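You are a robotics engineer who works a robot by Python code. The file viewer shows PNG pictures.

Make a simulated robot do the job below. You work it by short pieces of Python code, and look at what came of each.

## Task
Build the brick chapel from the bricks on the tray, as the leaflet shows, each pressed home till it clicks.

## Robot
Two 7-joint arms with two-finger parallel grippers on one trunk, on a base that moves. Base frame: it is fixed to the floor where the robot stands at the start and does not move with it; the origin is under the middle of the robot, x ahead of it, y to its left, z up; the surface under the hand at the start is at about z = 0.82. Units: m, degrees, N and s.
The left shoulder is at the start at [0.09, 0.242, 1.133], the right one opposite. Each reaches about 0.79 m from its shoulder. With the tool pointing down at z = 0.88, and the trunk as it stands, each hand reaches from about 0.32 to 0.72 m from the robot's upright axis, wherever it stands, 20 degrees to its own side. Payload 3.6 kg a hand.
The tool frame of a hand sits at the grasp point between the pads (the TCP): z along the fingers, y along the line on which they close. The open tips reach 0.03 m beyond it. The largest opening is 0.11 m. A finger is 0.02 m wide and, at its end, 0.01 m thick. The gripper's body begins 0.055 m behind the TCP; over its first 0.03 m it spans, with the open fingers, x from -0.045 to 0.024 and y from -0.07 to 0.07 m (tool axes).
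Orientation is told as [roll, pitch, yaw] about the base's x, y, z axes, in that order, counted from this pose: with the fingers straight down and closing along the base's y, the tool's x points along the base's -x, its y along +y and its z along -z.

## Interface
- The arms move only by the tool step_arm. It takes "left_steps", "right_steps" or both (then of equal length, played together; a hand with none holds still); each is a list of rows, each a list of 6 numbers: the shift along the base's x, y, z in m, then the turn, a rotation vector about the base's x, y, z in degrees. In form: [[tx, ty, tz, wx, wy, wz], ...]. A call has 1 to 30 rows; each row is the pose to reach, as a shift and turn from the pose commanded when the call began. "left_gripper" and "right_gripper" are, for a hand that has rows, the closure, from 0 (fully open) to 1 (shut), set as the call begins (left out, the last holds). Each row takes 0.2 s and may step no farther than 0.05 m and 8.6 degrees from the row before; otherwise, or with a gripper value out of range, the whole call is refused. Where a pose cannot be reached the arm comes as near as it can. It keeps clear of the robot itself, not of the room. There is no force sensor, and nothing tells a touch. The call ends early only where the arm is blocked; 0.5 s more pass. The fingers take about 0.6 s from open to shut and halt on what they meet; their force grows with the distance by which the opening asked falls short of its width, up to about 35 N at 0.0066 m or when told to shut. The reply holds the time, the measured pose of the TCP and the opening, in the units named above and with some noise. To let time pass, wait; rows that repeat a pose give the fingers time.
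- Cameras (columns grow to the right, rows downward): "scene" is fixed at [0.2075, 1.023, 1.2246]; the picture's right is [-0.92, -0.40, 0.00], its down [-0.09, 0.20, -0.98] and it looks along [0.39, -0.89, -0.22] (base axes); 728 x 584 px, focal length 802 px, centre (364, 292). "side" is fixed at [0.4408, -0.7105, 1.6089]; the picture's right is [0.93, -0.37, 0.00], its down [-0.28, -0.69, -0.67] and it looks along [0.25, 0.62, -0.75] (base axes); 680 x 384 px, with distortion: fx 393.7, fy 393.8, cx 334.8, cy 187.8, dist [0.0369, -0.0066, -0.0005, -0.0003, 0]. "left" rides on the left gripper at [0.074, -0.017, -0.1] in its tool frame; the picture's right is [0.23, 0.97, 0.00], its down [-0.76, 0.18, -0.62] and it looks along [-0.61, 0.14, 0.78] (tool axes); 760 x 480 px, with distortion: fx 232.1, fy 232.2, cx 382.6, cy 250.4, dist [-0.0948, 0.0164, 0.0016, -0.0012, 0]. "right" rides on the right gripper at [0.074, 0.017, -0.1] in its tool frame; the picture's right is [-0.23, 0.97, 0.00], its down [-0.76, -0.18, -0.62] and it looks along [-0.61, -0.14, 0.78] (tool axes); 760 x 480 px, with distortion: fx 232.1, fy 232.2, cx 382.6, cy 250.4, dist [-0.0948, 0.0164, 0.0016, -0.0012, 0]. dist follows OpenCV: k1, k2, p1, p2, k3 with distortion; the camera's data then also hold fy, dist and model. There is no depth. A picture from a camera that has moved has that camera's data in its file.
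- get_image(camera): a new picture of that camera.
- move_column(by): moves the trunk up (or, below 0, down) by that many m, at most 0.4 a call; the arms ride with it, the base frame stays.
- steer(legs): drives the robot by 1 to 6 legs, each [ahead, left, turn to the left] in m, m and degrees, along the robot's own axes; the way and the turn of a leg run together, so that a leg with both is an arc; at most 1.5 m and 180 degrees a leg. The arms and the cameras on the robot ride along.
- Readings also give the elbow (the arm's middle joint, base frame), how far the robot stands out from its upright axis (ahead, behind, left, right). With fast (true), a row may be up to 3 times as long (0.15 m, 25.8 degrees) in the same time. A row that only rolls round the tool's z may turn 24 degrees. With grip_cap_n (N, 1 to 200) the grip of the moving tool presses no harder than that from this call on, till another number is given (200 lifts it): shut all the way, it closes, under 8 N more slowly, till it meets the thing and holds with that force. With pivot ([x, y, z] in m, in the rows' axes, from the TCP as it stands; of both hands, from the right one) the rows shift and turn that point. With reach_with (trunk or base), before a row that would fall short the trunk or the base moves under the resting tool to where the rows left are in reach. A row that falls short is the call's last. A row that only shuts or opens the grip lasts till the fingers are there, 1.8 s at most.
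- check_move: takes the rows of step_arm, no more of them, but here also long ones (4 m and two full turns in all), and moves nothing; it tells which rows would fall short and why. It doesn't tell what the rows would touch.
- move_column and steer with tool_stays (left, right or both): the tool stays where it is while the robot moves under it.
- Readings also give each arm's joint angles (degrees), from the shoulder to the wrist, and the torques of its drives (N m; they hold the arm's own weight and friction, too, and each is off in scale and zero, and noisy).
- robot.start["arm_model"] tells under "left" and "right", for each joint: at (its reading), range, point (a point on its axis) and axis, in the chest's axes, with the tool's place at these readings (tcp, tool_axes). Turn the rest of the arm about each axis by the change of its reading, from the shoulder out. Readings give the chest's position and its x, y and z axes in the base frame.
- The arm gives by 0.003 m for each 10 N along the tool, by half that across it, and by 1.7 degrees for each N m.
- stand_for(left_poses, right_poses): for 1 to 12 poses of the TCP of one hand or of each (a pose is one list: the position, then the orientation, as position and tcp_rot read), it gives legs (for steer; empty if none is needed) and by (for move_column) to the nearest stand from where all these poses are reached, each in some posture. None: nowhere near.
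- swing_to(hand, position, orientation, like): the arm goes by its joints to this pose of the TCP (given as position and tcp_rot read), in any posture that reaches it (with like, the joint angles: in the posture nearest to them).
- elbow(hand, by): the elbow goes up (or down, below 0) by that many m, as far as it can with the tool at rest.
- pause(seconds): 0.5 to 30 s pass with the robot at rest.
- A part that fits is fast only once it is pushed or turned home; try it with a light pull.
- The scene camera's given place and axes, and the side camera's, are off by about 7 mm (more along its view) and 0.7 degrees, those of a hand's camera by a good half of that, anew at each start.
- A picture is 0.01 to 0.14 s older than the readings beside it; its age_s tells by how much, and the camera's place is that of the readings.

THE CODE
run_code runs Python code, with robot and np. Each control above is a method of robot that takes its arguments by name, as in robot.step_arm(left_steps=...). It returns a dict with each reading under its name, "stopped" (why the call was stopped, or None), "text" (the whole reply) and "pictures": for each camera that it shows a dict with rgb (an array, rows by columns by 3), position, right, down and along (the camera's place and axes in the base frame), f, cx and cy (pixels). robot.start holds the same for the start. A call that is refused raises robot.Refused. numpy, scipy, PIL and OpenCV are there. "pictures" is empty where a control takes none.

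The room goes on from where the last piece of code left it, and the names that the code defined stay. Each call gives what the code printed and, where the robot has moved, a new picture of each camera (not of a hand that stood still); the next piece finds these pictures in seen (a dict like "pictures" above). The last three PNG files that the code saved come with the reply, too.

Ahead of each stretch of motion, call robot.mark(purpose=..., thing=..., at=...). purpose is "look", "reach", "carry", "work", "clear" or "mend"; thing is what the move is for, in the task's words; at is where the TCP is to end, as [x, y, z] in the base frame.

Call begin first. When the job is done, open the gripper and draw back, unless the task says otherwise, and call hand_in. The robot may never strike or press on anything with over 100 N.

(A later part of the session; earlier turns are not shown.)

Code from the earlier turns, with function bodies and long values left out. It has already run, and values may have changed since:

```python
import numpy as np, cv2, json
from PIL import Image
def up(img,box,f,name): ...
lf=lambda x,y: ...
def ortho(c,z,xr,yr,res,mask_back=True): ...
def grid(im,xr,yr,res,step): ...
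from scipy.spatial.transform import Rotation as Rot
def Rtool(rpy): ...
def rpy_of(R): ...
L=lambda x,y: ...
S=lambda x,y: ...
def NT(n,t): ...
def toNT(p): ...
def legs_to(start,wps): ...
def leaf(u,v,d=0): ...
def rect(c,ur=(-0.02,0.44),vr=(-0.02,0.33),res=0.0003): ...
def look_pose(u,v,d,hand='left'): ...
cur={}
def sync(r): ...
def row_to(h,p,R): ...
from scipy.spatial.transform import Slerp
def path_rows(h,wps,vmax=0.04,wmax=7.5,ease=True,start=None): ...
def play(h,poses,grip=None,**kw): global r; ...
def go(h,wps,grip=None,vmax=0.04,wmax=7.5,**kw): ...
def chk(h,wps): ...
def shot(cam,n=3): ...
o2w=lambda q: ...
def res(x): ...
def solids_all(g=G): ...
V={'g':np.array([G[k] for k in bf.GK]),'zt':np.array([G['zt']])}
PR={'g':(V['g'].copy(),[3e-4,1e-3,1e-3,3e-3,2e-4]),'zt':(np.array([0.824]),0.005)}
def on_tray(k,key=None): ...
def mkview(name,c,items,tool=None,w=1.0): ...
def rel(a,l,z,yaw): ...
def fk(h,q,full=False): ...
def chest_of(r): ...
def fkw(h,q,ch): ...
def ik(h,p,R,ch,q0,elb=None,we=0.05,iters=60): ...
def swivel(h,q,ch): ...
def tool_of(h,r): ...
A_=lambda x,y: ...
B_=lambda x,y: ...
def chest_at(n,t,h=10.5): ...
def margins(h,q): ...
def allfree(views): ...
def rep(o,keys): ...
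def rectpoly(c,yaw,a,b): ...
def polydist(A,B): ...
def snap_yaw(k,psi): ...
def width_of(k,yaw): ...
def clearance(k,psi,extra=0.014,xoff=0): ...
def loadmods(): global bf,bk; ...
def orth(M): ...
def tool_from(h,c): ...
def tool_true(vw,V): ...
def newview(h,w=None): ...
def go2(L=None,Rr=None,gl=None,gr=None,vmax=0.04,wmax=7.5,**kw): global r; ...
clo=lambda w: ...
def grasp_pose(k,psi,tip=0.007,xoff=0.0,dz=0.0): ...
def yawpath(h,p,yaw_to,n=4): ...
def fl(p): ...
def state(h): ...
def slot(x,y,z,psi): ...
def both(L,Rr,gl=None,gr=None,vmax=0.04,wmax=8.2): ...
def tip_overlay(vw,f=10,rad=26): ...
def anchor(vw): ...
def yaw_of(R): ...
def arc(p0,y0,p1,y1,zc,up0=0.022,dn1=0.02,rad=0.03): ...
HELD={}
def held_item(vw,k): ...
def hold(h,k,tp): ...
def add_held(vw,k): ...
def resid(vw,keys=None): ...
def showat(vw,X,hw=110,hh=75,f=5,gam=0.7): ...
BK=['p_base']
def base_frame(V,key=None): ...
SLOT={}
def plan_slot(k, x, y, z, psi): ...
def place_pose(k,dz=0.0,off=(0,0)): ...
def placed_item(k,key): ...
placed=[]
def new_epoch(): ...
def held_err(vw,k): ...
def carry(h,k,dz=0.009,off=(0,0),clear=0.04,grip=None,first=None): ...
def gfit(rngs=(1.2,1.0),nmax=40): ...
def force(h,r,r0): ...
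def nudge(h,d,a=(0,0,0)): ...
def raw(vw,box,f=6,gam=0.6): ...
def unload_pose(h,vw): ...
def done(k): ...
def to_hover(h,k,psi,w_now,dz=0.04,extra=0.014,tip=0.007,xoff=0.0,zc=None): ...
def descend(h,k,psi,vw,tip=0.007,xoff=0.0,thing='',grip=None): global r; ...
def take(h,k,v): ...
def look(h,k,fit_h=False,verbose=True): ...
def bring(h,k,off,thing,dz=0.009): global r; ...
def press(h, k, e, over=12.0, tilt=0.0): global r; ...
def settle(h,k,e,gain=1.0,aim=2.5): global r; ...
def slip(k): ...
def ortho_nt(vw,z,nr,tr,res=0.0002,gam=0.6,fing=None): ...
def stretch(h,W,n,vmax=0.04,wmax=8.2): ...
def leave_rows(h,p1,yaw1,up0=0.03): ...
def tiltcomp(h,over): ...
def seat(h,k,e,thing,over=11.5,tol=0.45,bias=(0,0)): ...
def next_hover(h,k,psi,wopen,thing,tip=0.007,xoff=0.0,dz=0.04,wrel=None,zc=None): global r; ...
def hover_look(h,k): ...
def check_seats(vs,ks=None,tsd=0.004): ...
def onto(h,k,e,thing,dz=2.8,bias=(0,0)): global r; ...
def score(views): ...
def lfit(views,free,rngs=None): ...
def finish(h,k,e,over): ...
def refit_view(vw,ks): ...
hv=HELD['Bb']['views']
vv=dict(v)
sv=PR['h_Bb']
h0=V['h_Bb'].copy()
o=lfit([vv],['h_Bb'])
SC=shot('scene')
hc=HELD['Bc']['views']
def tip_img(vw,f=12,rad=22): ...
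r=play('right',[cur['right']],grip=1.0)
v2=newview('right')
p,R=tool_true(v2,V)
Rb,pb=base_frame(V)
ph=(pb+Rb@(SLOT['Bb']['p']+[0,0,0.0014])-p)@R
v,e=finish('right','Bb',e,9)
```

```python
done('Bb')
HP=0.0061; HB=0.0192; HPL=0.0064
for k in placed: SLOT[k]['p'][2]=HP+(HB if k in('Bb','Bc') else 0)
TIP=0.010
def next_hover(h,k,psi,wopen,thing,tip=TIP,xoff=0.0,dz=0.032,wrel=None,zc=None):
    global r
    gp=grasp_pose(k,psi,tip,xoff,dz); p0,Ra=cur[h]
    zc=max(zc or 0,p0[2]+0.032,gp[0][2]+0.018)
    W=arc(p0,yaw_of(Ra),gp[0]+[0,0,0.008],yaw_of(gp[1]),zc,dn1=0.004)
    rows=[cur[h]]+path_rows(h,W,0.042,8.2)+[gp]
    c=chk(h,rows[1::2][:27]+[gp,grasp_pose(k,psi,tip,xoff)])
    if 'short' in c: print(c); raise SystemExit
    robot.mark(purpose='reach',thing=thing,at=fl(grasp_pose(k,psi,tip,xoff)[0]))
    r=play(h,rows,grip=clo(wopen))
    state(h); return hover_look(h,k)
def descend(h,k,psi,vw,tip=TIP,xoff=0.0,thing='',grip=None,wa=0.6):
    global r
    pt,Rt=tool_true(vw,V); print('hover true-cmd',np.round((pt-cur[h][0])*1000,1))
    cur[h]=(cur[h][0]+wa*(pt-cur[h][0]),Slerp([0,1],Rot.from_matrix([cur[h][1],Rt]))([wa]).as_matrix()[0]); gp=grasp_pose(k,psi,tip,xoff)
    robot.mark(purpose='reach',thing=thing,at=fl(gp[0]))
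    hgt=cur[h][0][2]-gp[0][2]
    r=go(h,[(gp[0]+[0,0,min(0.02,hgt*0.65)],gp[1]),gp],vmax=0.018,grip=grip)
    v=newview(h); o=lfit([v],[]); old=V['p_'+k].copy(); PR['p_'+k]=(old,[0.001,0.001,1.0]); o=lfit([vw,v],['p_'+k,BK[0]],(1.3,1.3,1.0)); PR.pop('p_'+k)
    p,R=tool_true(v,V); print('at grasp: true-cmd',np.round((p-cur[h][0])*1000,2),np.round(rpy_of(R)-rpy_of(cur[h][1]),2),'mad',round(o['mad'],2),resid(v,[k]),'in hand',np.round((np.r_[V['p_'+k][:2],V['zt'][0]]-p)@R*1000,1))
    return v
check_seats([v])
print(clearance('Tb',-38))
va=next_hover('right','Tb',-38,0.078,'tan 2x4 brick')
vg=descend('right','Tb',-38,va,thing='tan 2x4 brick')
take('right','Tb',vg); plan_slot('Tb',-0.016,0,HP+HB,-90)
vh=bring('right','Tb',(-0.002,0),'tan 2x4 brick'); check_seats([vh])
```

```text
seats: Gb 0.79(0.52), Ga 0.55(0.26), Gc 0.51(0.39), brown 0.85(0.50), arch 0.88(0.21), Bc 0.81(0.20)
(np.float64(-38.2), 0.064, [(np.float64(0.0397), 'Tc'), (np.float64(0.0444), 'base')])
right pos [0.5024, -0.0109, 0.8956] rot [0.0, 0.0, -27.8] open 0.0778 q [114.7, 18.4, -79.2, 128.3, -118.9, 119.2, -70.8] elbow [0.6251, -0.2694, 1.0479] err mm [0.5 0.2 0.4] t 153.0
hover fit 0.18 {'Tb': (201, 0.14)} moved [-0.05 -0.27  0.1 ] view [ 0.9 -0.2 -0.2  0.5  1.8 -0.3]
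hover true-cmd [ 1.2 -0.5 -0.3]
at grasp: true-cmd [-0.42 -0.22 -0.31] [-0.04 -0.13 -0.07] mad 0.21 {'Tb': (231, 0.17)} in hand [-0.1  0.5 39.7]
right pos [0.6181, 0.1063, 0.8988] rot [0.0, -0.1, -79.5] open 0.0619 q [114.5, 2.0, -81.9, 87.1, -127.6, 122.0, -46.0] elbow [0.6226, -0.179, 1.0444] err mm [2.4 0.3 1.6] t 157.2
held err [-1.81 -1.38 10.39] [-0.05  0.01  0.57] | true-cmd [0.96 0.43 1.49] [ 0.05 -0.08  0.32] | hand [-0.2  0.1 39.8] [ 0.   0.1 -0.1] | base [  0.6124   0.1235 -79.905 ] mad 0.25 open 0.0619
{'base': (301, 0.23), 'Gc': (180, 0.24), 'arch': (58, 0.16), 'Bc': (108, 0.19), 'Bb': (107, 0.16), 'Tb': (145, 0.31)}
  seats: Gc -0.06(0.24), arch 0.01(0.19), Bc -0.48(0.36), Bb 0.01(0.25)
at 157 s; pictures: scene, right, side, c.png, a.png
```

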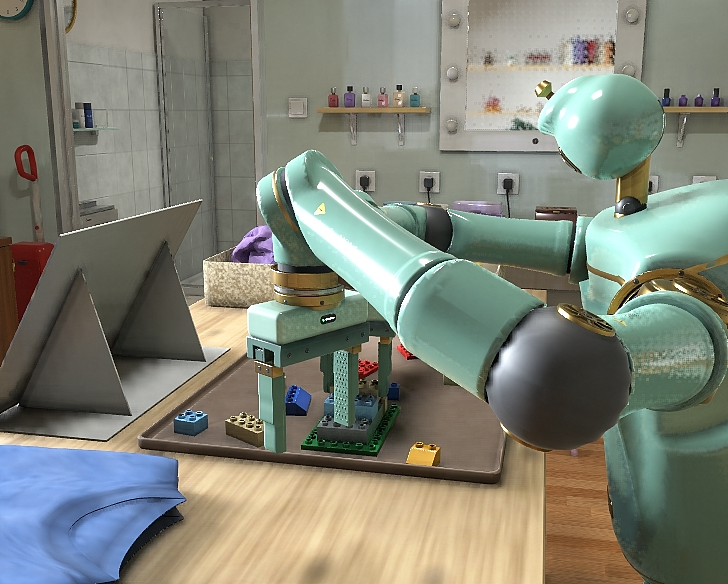

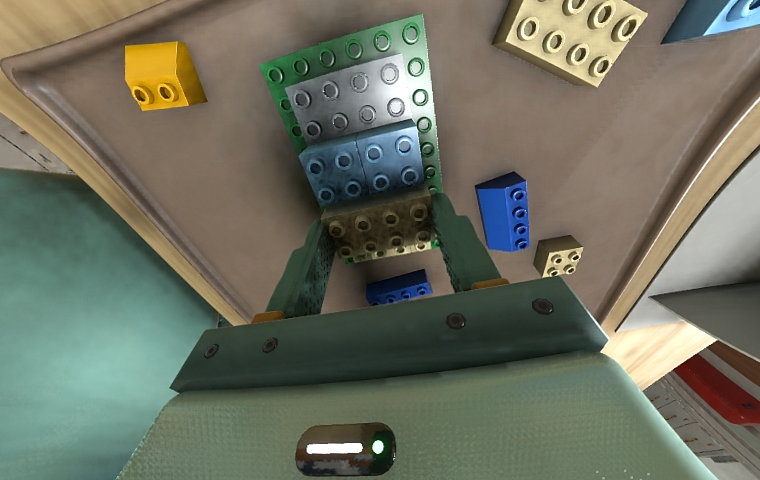

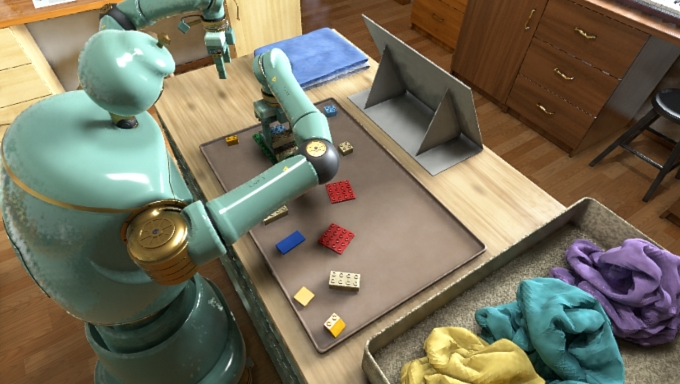

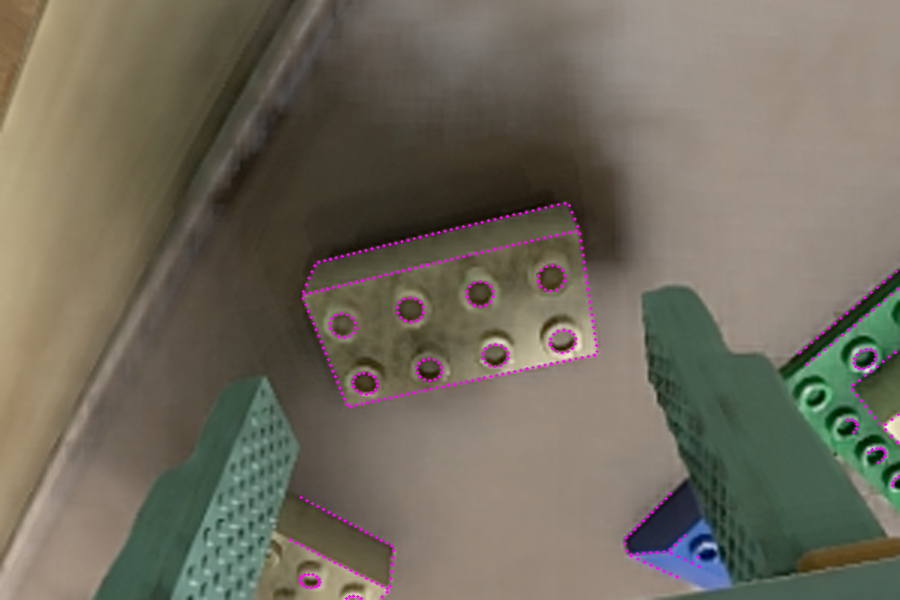

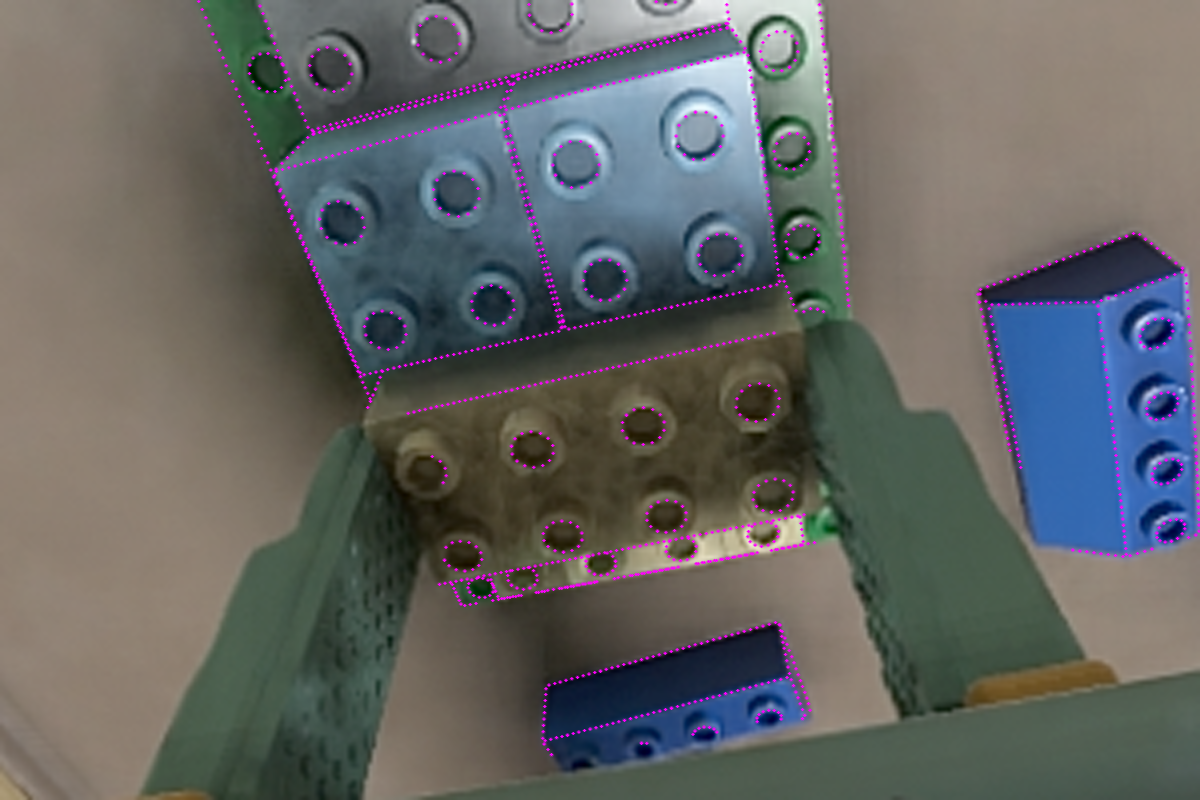

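```python
def ready(e,tol=0.45):
    lat=np.abs(e[0][:2]).max()
    return (lat<tol and abs(e[1][2])<0.6 and e[0][2]<4.7) or (e[0][2]<3.6 and lat<0.8)
def seat(h,k,e,thing,over=11.5,bias=(0,0)):
    v,e=onto(h,k,e,thing,bias=bias)
    for i in range(2):
        if ready(e): break
        v,e=settle(h,k,e,1.2,3.3)
    if not ready(e): print('NOT CENTRED'); return v,e
    return finish(h,k,e,over)
v,e=seat('right','Tb',held_err(vh,'Tb'),'tan 2x4 brick',over=11.5,bias=(-0.1,0))
```

```text
held err [-0.6   0.59  4.45] [-0.07 -0.06 -0.29] | true-cmd [ 0.4  -0.2   3.14] [ 0.07 -0.01  0.01] | hand [-0.2  0.1 39.8] [ 0.   0.1 -0.1] | base [  0.6124   0.1235 -79.9267] mad 0.25 open 0.0619
held err [-0.53  0.33  4.46] [-0.05 -0.02 -0.33] | true-cmd [ 0.1  -0.91  1.16] [ 0.05 -0.04 -0.  ] | hand [-0.2  0.1 39.8] [ 0.   0.1 -0.1] | base [  0.6124   0.1235 -79.9022] mad 0.24 open 0.0619
held err [ 0.39 -0.11  4.04] [0.04 0.05 0.02] | true-cmd [ 0.2  -0.54  0.74] [-0.04 -0.11 -0.02] | hand [-0.2  0.1 39.8] [ 0.   0.1 -0.1] | base [  0.6124   0.1235 -79.9407] mad 0.25 open 0.0619
right pos [0.616, 0.1094, 0.8879] rot [0.1, 0.0, -79.9] open 0.0619 q [113.6, 1.8, -82.6, 87.3, -127.8, 120.8, -44.6] elbow [0.6177, -0.177, 1.0396] err mm [1.1 0.4 0.4] t 160.0
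held err [ 0.38 -0.08  0.25] [-0.08 -0.    0.11] | true-cmd [ 0.45 -0.42  1.05] [ 0.08 -0.06  0.07] | hand [-0.2  0.1 39.8] [ 0.   0.1 -0.1] | base [  0.6128   0.1237 -79.9311] mad 0.26 open 0.0619
slip px (0.75, array([0.02, 0.11], dtype=float32)) SEATED
at 160 s; pictures: scene, right, side, b.png
```

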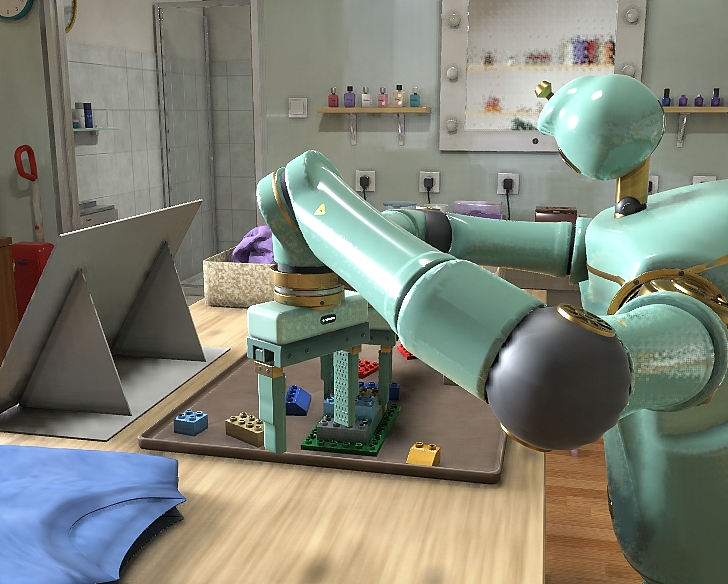

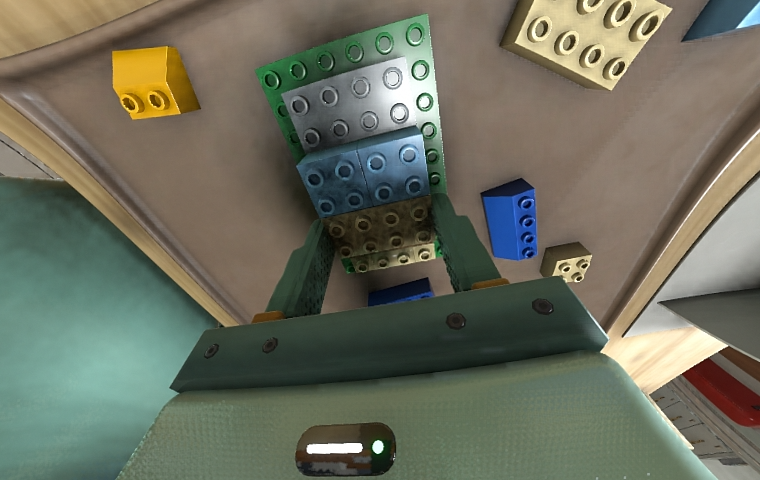

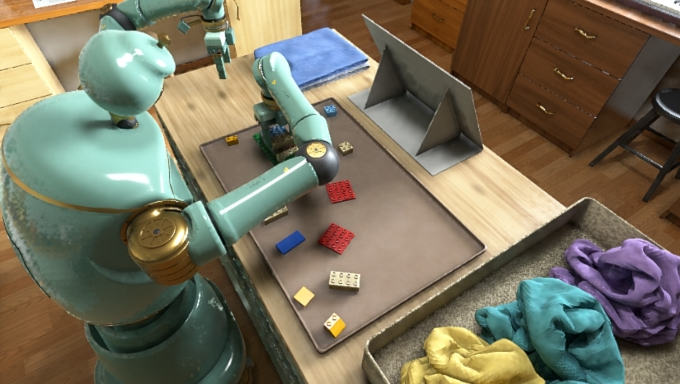

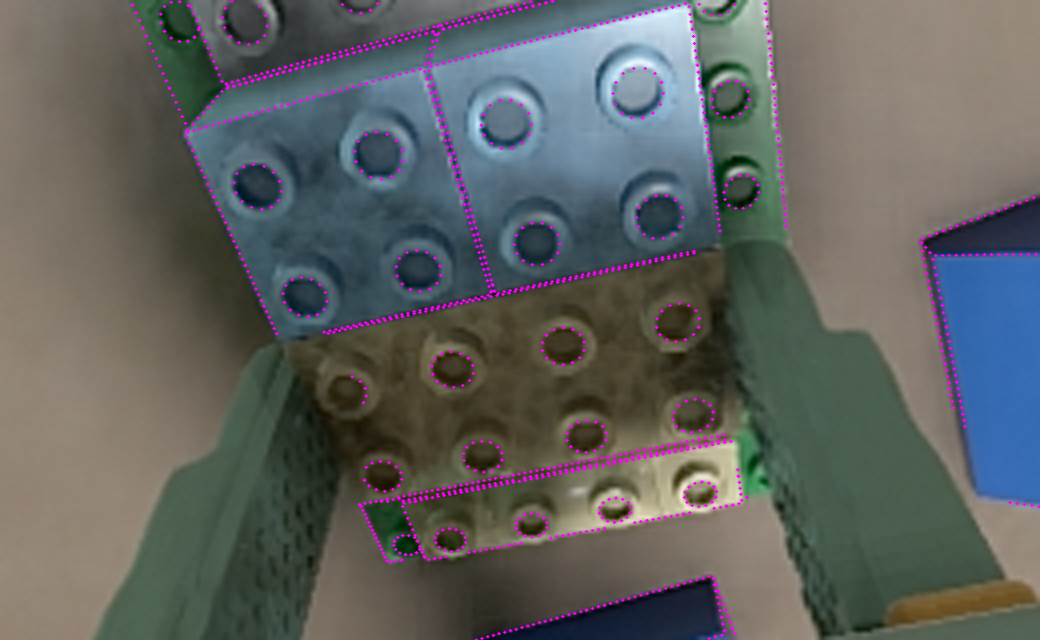

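```python
def cycle(h,k,psi,wopen,slot_,off,thing,over,bias=(0,0),tip=TIP,xoff=0.0,grip=None):
    global va,vg,vh
    va=next_hover(h,k,psi,wopen,thing,tip,xoff)
    vg=descend(h,k,psi,va,tip,xoff,thing,grip)
    take(h,k,vg); plan_slot(k,*slot_)
    vh=bring(h,k,off,thing); check_seats([vh]); e=held_err(vh,k)
    if np.abs(e[0][:2]-np.array(off)*1000).max()>4 or abs(e[0][2]-9)>4 or np.abs(e[1]).max()>2: print('CHECK'); return vh,e
    return seat(h,k,e,thing,over,bias)
done('Tb')
print(clearance('Tc',-90))
v,e=cycle('right','Tc',-90,0.078,(-0.048,0,HP+HB,-90),(-0.002,0),'tan 2x4 brick',12,(0.1,0))
```

```text
(np.float64(-90.0), 0.064, [(np.float64(0.0709), 'tileB'), (np.float64(0.0635), 'tileB')])
right pos [0.5272, -0.1088, 0.8965] rot [0.0, 0.3, -79.4] open 0.0785 q [108.9, 39.3, -71.2, 139.1, -121.9, 127.8, -34.2] elbow [0.603, -0.379, 1.0193] err mm [-1.6  0.3  1.3] t 162.7
hover fit 0.17 {'Tc': (205, 0.15)} moved [-0.19  0.04  0.05] view [ 0.8 -0.1 -0.4  0.2  0.1 -1.2]
hover true-cmd [-1.9  0.2  1.8]
at grasp: true-cmd [-0.36  0.65 -0.44] [-0.07  0.08  0.02] mad 0.18 {'Tc': (231, 0.18)} in hand [-0.7  0.4 39.6]
right pos [0.6227, 0.0754, 0.8972] rot [0.2, -0.1, -80.0] open 0.0627 q [114.8, 8.0, -82.1, 93.5, -126.5, 121.8, -45.0] elbow [0.6251, -0.2133, 1.047] err mm [1.3 0.2 0.2] t 167.0
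held err [-3.03  0.57 10.22] [-0.36  0.1  -0.31] | true-cmd [-0.21 -0.98  1.28] [ 0.19 -0.14  0.04] | hand [-0.6  0.1 39.6] [-0.2  0.   0.2] | base [  0.6131   0.1239 -79.8186] mad 0.27 open 0.0627
{'base': (197, 0.28), 'Gc': (84, 0.15), 'Bc': (73, 0.26), 'Bb': (76, 0.15), 'Tb': (139, 0.21), 'Tc': (150, 0.22)}
  seats: Gc 0.09(0.22), Bc -0.73(0.36), Bb 0.08(0.33), Tb 0.23(0.19)
held err [0.15 0.02 4.01] [-0.4   0.1  -0.24] | true-cmd [-0.32 -0.95  2.49] [ 0.24 -0.14 -0.21] | hand [-0.6  0.1 39.6] [-0.2  0.   0.2] | base [  0.6131   0.1239 -79.8309] mad 0.22 open 0.0627
right pos [0.6227, 0.0768, 0.8884] rot [0.2, -0.3, -79.9] open 0.0627 q [114.0, 7.6, -82.9, 93.1, -126.7, 120.6, -44.6] elbow [0.6278, -0.2095, 1.041] err mm [ 1.3 -1.6  1.1] t 169.3
held err [ 0.2  -0.03  0.19] [-0.35  0.27 -0.13] | true-cmd [ 0.73 -1.39  0.99] [ 0.18 -0.31 -0.09] | hand [-0.6  0.1 39.6] [-0.2  0.   0.2] | base [  0.6141   0.1233 -79.81  ] mad 0.22 open 0.0627
slip px (0.76, array([0.  , 0.17], dtype=float32)) SEATED
at 169 s; pictures: scene, right, side, c.png, a.png, b.png
```

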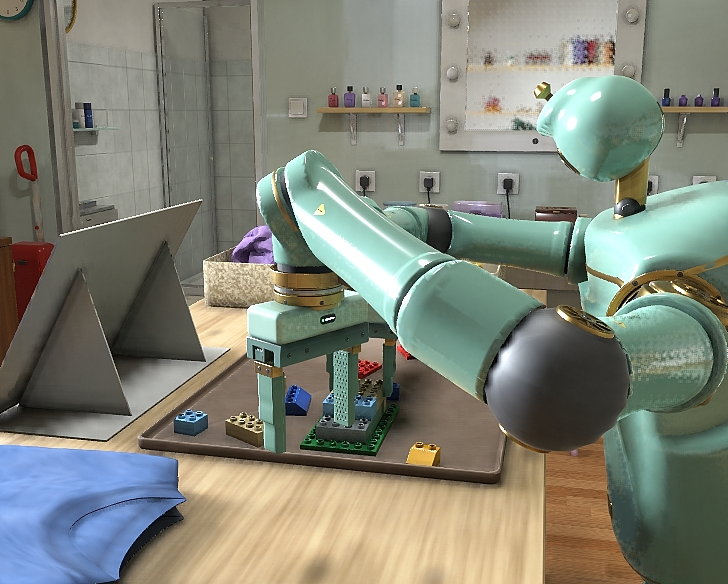

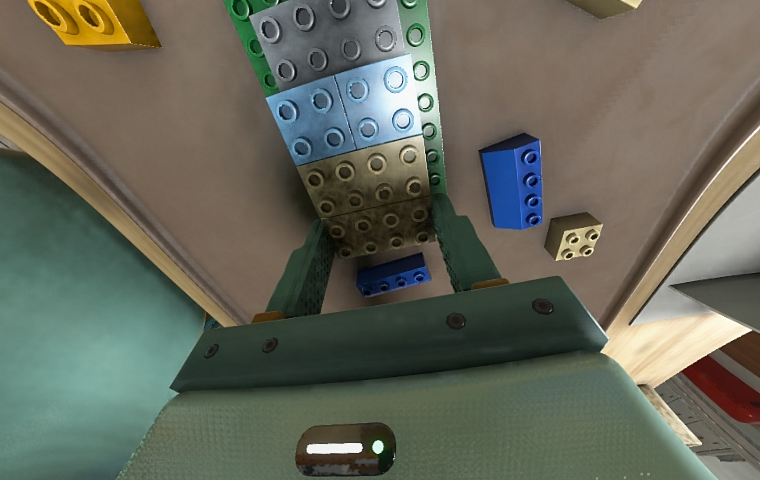

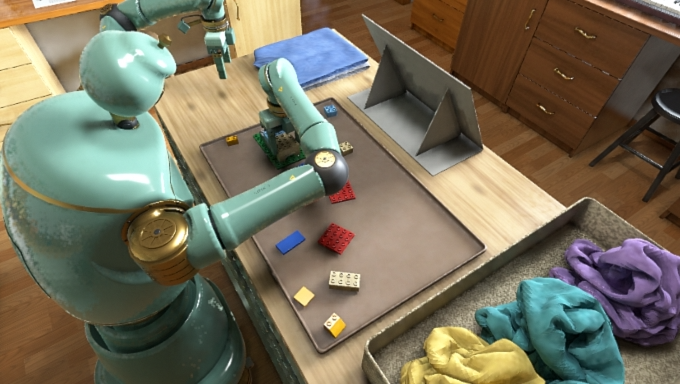

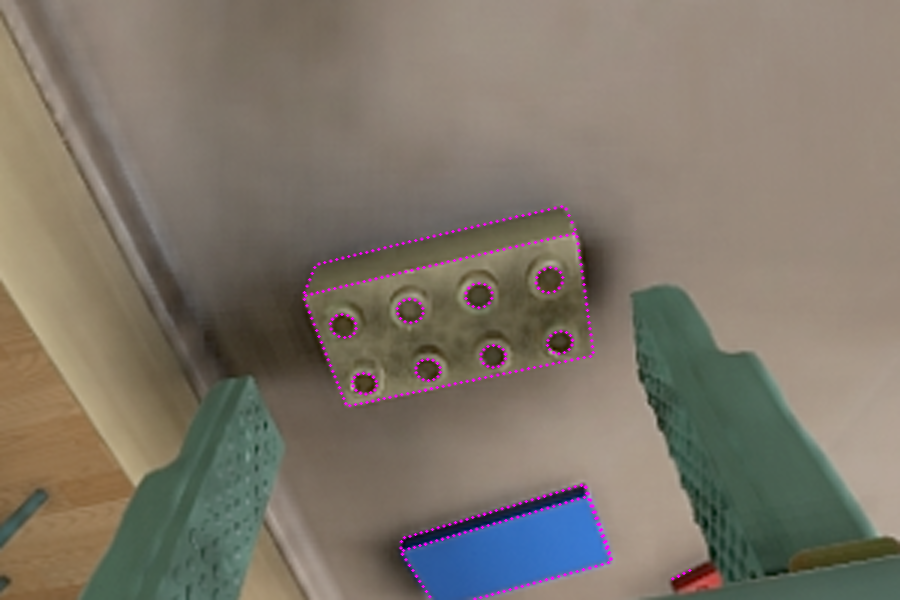

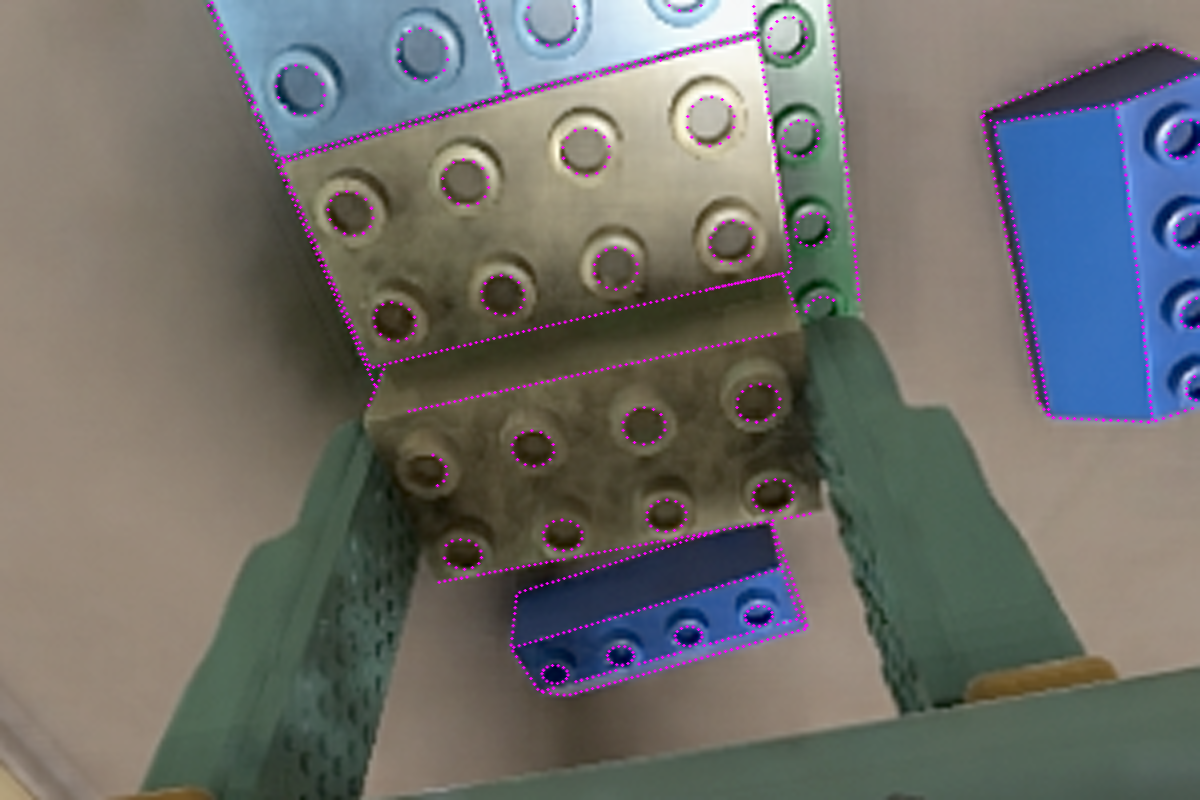

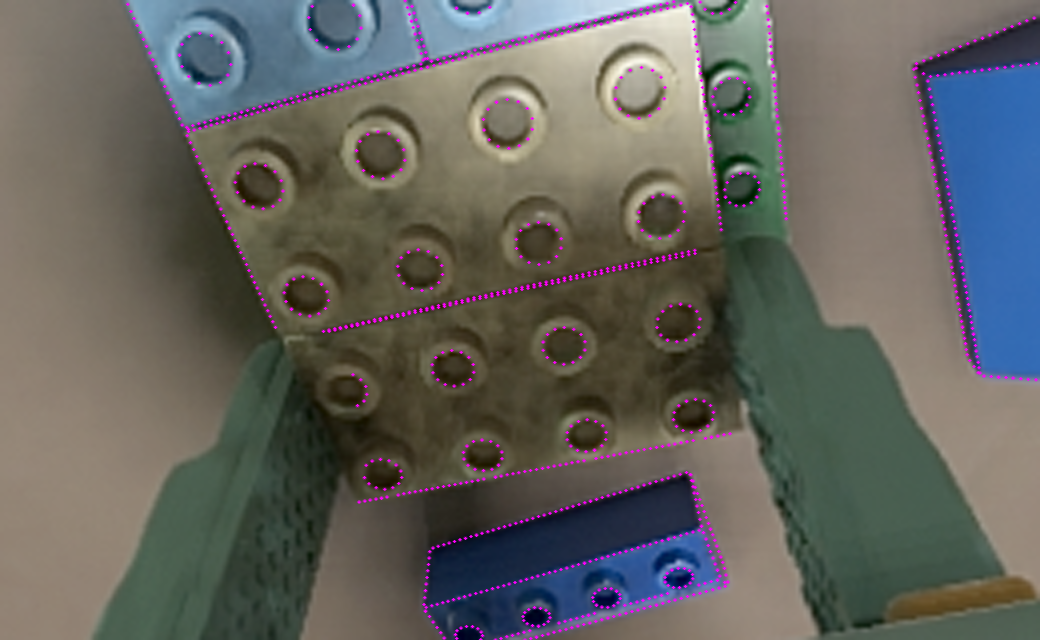

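```python
done('Tc')
print(clearance('Td',-129))
v,e=cycle('right','Td',-129,0.078,(0.048,0,HP+HB,-90),(0.0025,0),'tan 2x4 brick',12,(0.0,0))
```

```text
(np.float64(-129.4), 0.064, [(np.float64(0.0276), 'tileY'), (np.float64(0.0805), 'Rb')])
right pos [0.6194, -0.3443, 0.898] rot [0.1, -0.4, -119.0] open 0.0786 q [113.1, 85.5, -78.4, 126.4, -126.8, 128.5, -54.3] elbow [0.4251, -0.5515, 1.025] err mm [ 0.8 -2.1  2.8] t 172.7
hover fit 0.19 {'Td': (202, 0.14)} moved [-0.09 -0.11  0.08] view [ 0.9 -0.3  0.2 -0.3 -0.8  0.7]
hover true-cmd [ 0.9 -2.2  3.3]
at grasp: true-cmd [-0.87 -0.02 -0.88] [-0.04  0.09 -0.21] mad 0.2 {'Td': (236, 0.15)} in hand [ 0.4  0.7 39.1]
right pos [0.6061, 0.1727, 0.8946] rot [0.0, -0.3, -79.5] open 0.0624 q [116.2, -10.9, -83.8, 71.5, -126.1, 119.5, -47.3] elbow [0.5954, -0.1106, 1.0535] err mm [ 0.9  0.  -2. ] t 178.7
held err [ 2.3  -0.55  8.02] [-0.09  0.19  0.3 ] | true-cmd [ 0.47 -0.09 -1.04] [ 0.01 -0.21  0.26] | hand [ 0.4  0.1 39.1] [-0.1  0.  -0. ] | base [  0.614    0.1232 -79.8344] mad 0.19 open 0.0624
{'base': (214, 0.2), 'Gc': (79, 0.09), 'Bc': (41, 0.18), 'Bb': (43, 0.15), 'Tb': (44, 0.2), 'Td': (190, 0.09)}
  seats: Gc 3.08(0.32), Bc 0.10(0.35), Bb 0.18(0.25), Tb 0.11(0.26)
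held err [-0.16 -0.5   4.09] [-0.1   0.24  0.19] | true-cmd [ 0.98 -0.21  0.26] [ 0.02 -0.26  0.49] | hand [ 0.4  0.1 39.1] [-0.1  0.  -0. ] | base [  0.6141   0.1231 -79.7946] mad 0.24 open 0.0624
held err [0.07 0.08 3.8 ] [-0.07  0.22  0.22] | true-cmd [ 1.25 -0.23  0.49] [-0.01 -0.24  0.51] | hand [ 0.4  0.1 39.1] [-0.1  0.  -0. ] | base [  0.6143   0.1231 -79.8066] mad 0.23 open 0.0624
right pos [0.6058, 0.1691, 0.8874] rot [0.2, 0.1, -79.6] open 0.0624 q [115.3, -10.0, -84.2, 73.0, -126.2, 118.3, -45.9] elbow [0.5953, -0.1168, 1.0446] err mm [ 1.4 -1.3  0.7] t 181.4
held err [ 0.01  0.02 -0.03] [-0.29 -0.07  0.12] | true-cmd [ 1.6  -0.02  0.77] [0.21 0.04 0.41] | hand [ 0.4  0.1 39.1] [-0.1  0.  -0. ] | base [  0.6147   0.1235 -79.8037] mad 0.21 open 0.0624
slip px (0.96, array([0.03, 0.05], dtype=float32)) SEATED
at 181 s; pictures: scene, right, side, c.png, a.png, b.png
```

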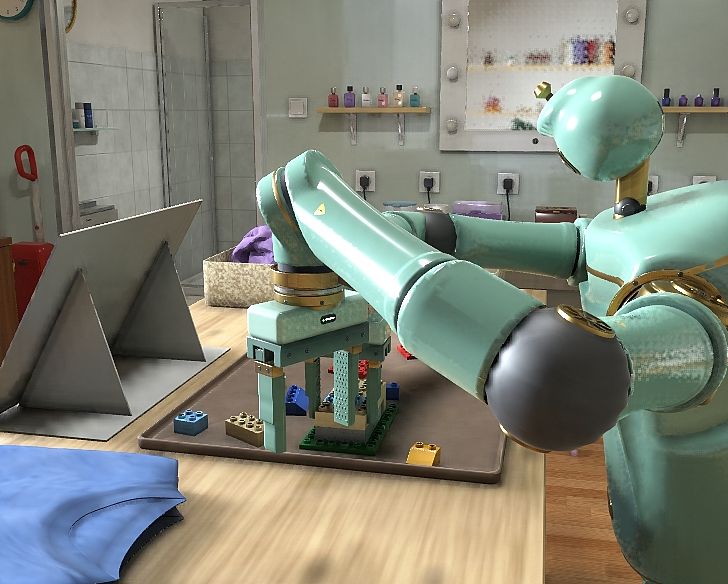

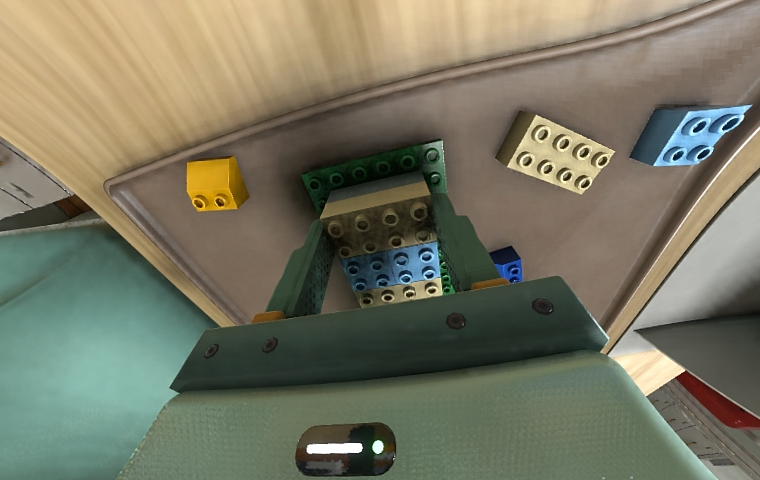

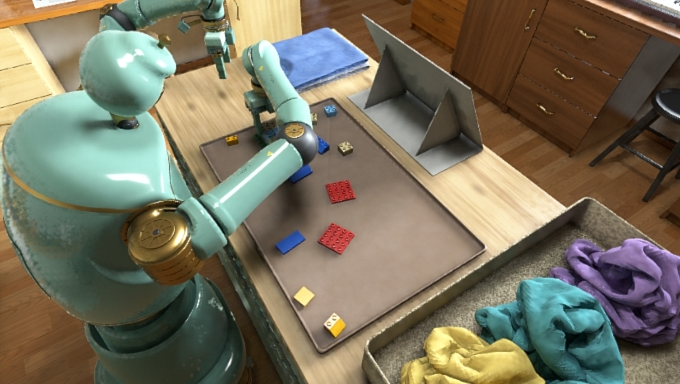

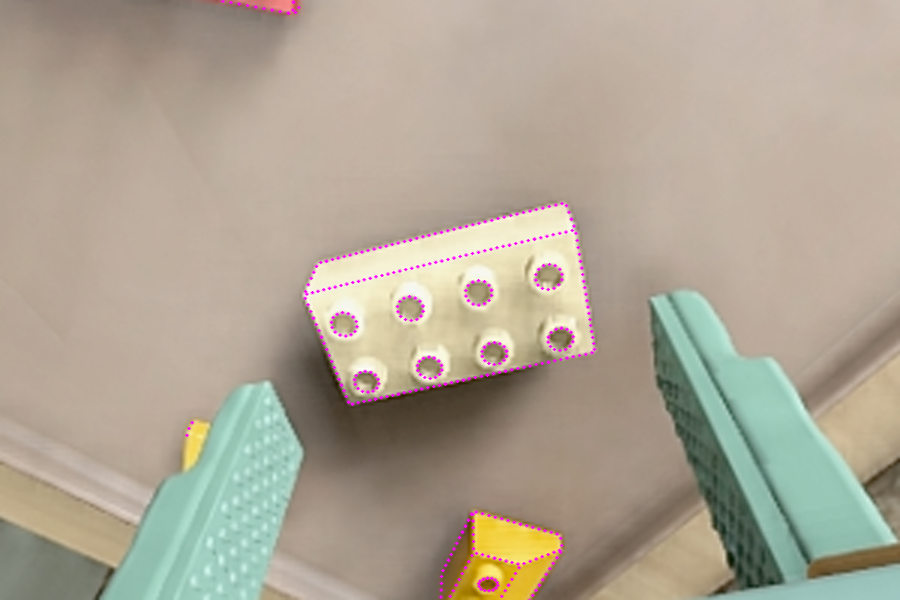

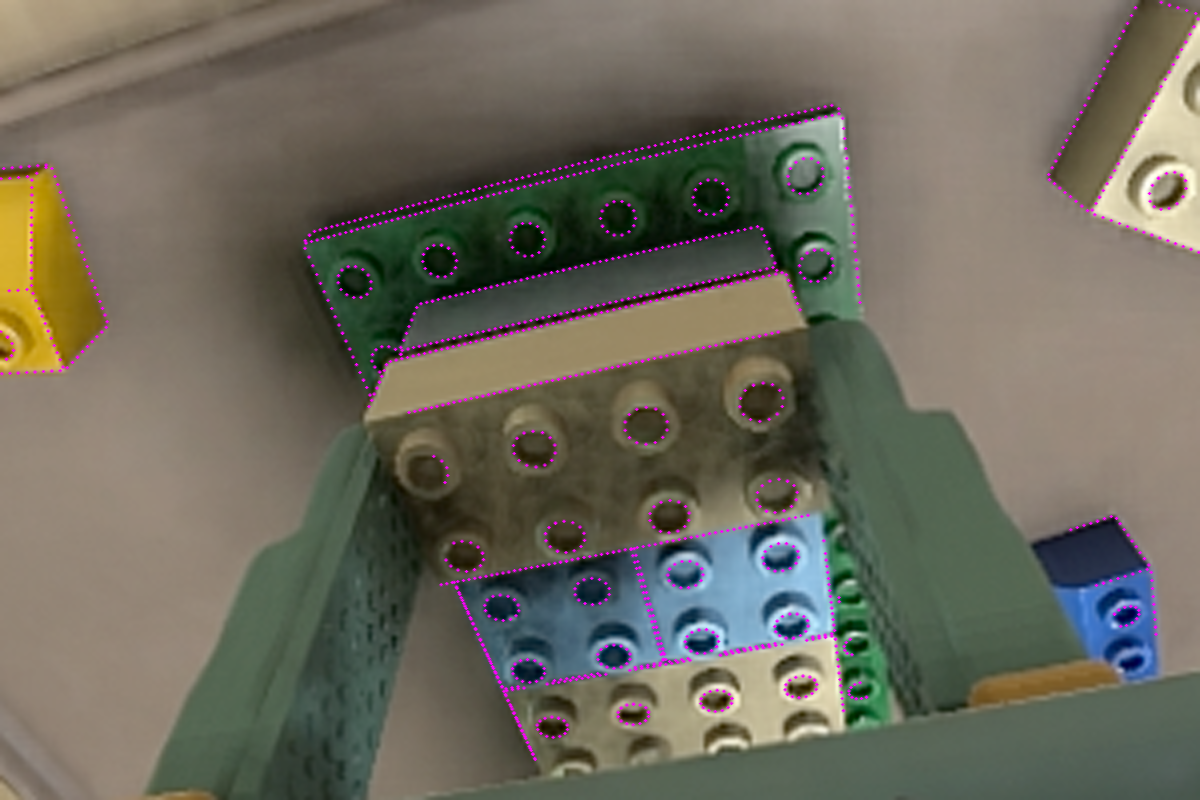

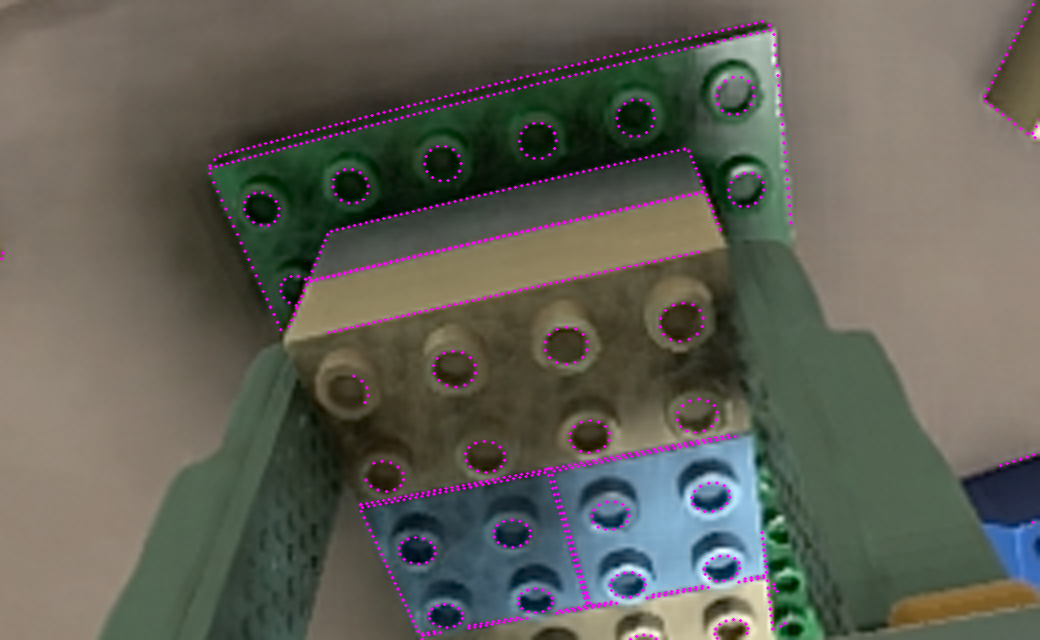

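```python
done('Td')
PT=0.0035
va=next_hover('right','Ra',-106,0.078,'red 4x4 plate',tip=PT,dz=0.03)
o=gfit(); print(o['n'],o['mad']); rep(o,['g','zt','cam_right'])
vg=descend('right','Ra',-106,va,tip=PT,thing='red 4x4 plate')
Image.fromarray(showat(vg,np.r_[V['p_Ra'][:2],0.83],130,80,4)).save('c.png')
```

```text
right pos [0.7116, -0.0999, 0.8858] rot [0.1, 0.0, -95.8] open 0.0783 q [114.1, 36.8, -84.5, 100.6, -126.1, 120.4, -50.1] elbow [0.6081, -0.368, 1.0375] err mm [ 2.3 -0.4 -0.9] t 184.2
hover fit 0.2 {'Ra': (296, 0.14)} moved [-0.    0.12  0.02] view [ 0.2 -0.1 -0.8  0.  -1.5  0.8]
36001 0.22095104545834557
g [15.99 18.85  5.88  6.79  0.61  4.08  2.94] +- [0.   0.02 0.02 0.05 0.01 0.02 0.01]
zt [823.72] +- [0.26]
cam_right [ 1.58 -3.9   4.75  1.96 -4.54  8.52] +- [0.15 0.19 0.24 0.61 0.51 0.58]
hover true-cmd [2.1 0.7 0.7]
at grasp: true-cmd [ 0.01  0.12 -0.13] [-0.03 -0.17 -0.08] mad 0.18 {'Ra': (320, 0.12)} in hand [ 0.  -0.  33.4]
at 185 s; pictures: scene, right, side, c.png
```

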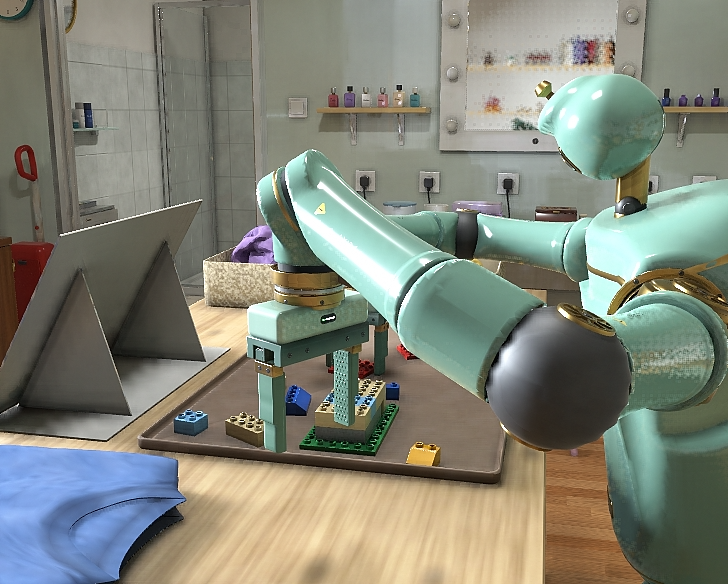

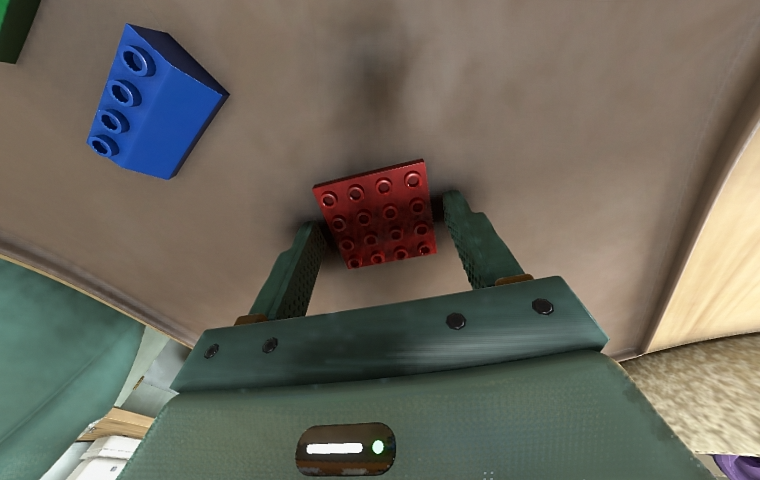

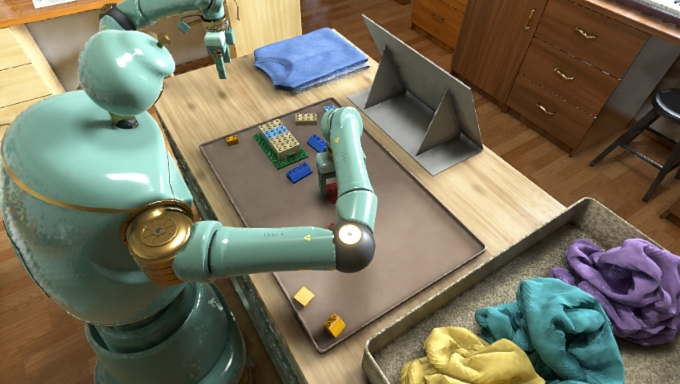

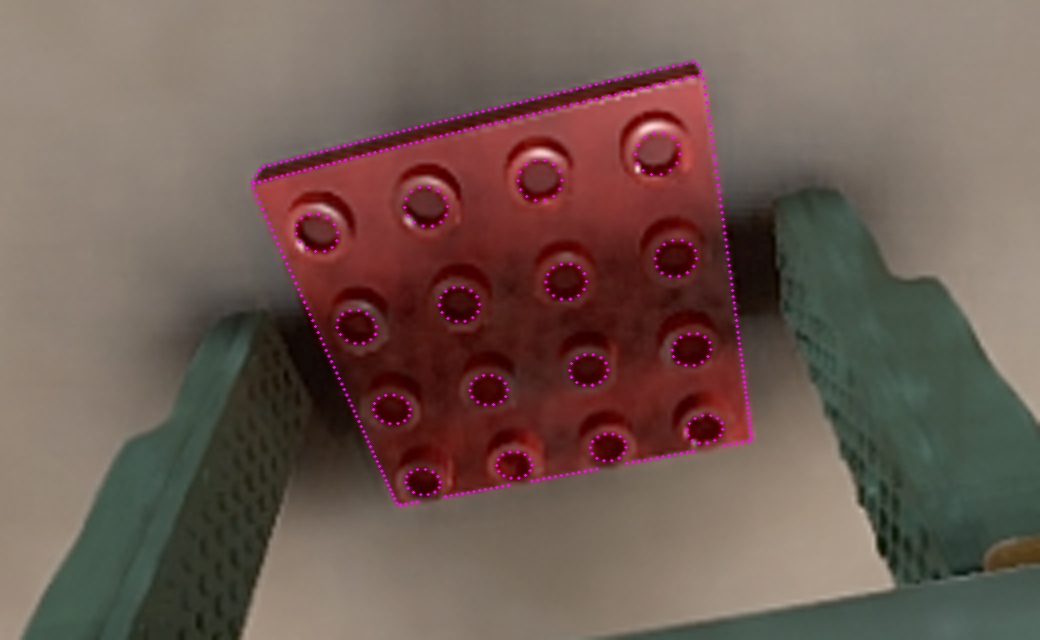

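```python
take('right','Ra',vg); plan_slot('Ra',-0.032,0,HP+2*HB,-90)
vh=bring('right','Ra',(0,0),'red 4x4 plate'); check_seats([vh]); e=held_err(vh,'Ra')
if np.abs(e[0][:2]).max()<4 and abs(e[0][2]-9)<3 and np.abs(e[1]).max()<1.5 and r['right_opening']>0.06:
    r0=r; v,e=onto('right','Ra',e,'red 4x4 plate')
    for i in range(2):
        if ready(e): break
        v,e=settle('right','Ra',e,1.2,3.3)
    print(ready(e))
```

```text
right pos [0.6219, 0.0888, 0.9104] rot [0.3, 0.1, -80.0] open 0.0629 q [117.4, 5.1, -82.3, 89.8, -124.6, 121.6, -45.3] elbow [0.6231, -0.1987, 1.0538] err mm [ 1.5 -3.2 -0.2] t 188.6
held err [-2.12 -0.43  9.28] [-0.52 -0.14 -0.12] | true-cmd [ 0.56 -2.25  0.23] [ 0.4   0.02 -0.14] | hand [-0.1 -0.1 33.3] [-0.1  0.1 -0. ] | base [  0.6146   0.1232 -79.7928] mad 0.21 open 0.0629
{'base': (217, 0.21), 'Bc': (52, 0.22), 'Bb': (51, 0.19), 'Tb': (5, 0.26), 'Td': (147, 0.11), 'Ra': (275, 0.15)}
  seats: Bb 0.10(0.41), Td 0.11(0.20)
held err [0.12 0.28 3.72] [-0.41 -0.07  0.23] | true-cmd [ 0.04 -2.2   1.15] [ 0.29 -0.05  0.02] | hand [-0.1 -0.1 33.3] [-0.1  0.1 -0. ] | base [  0.6143   0.1231 -79.8622] mad 0.21 open 0.0629
True
at 189 s; pictures: scene, right, side, a.png
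```

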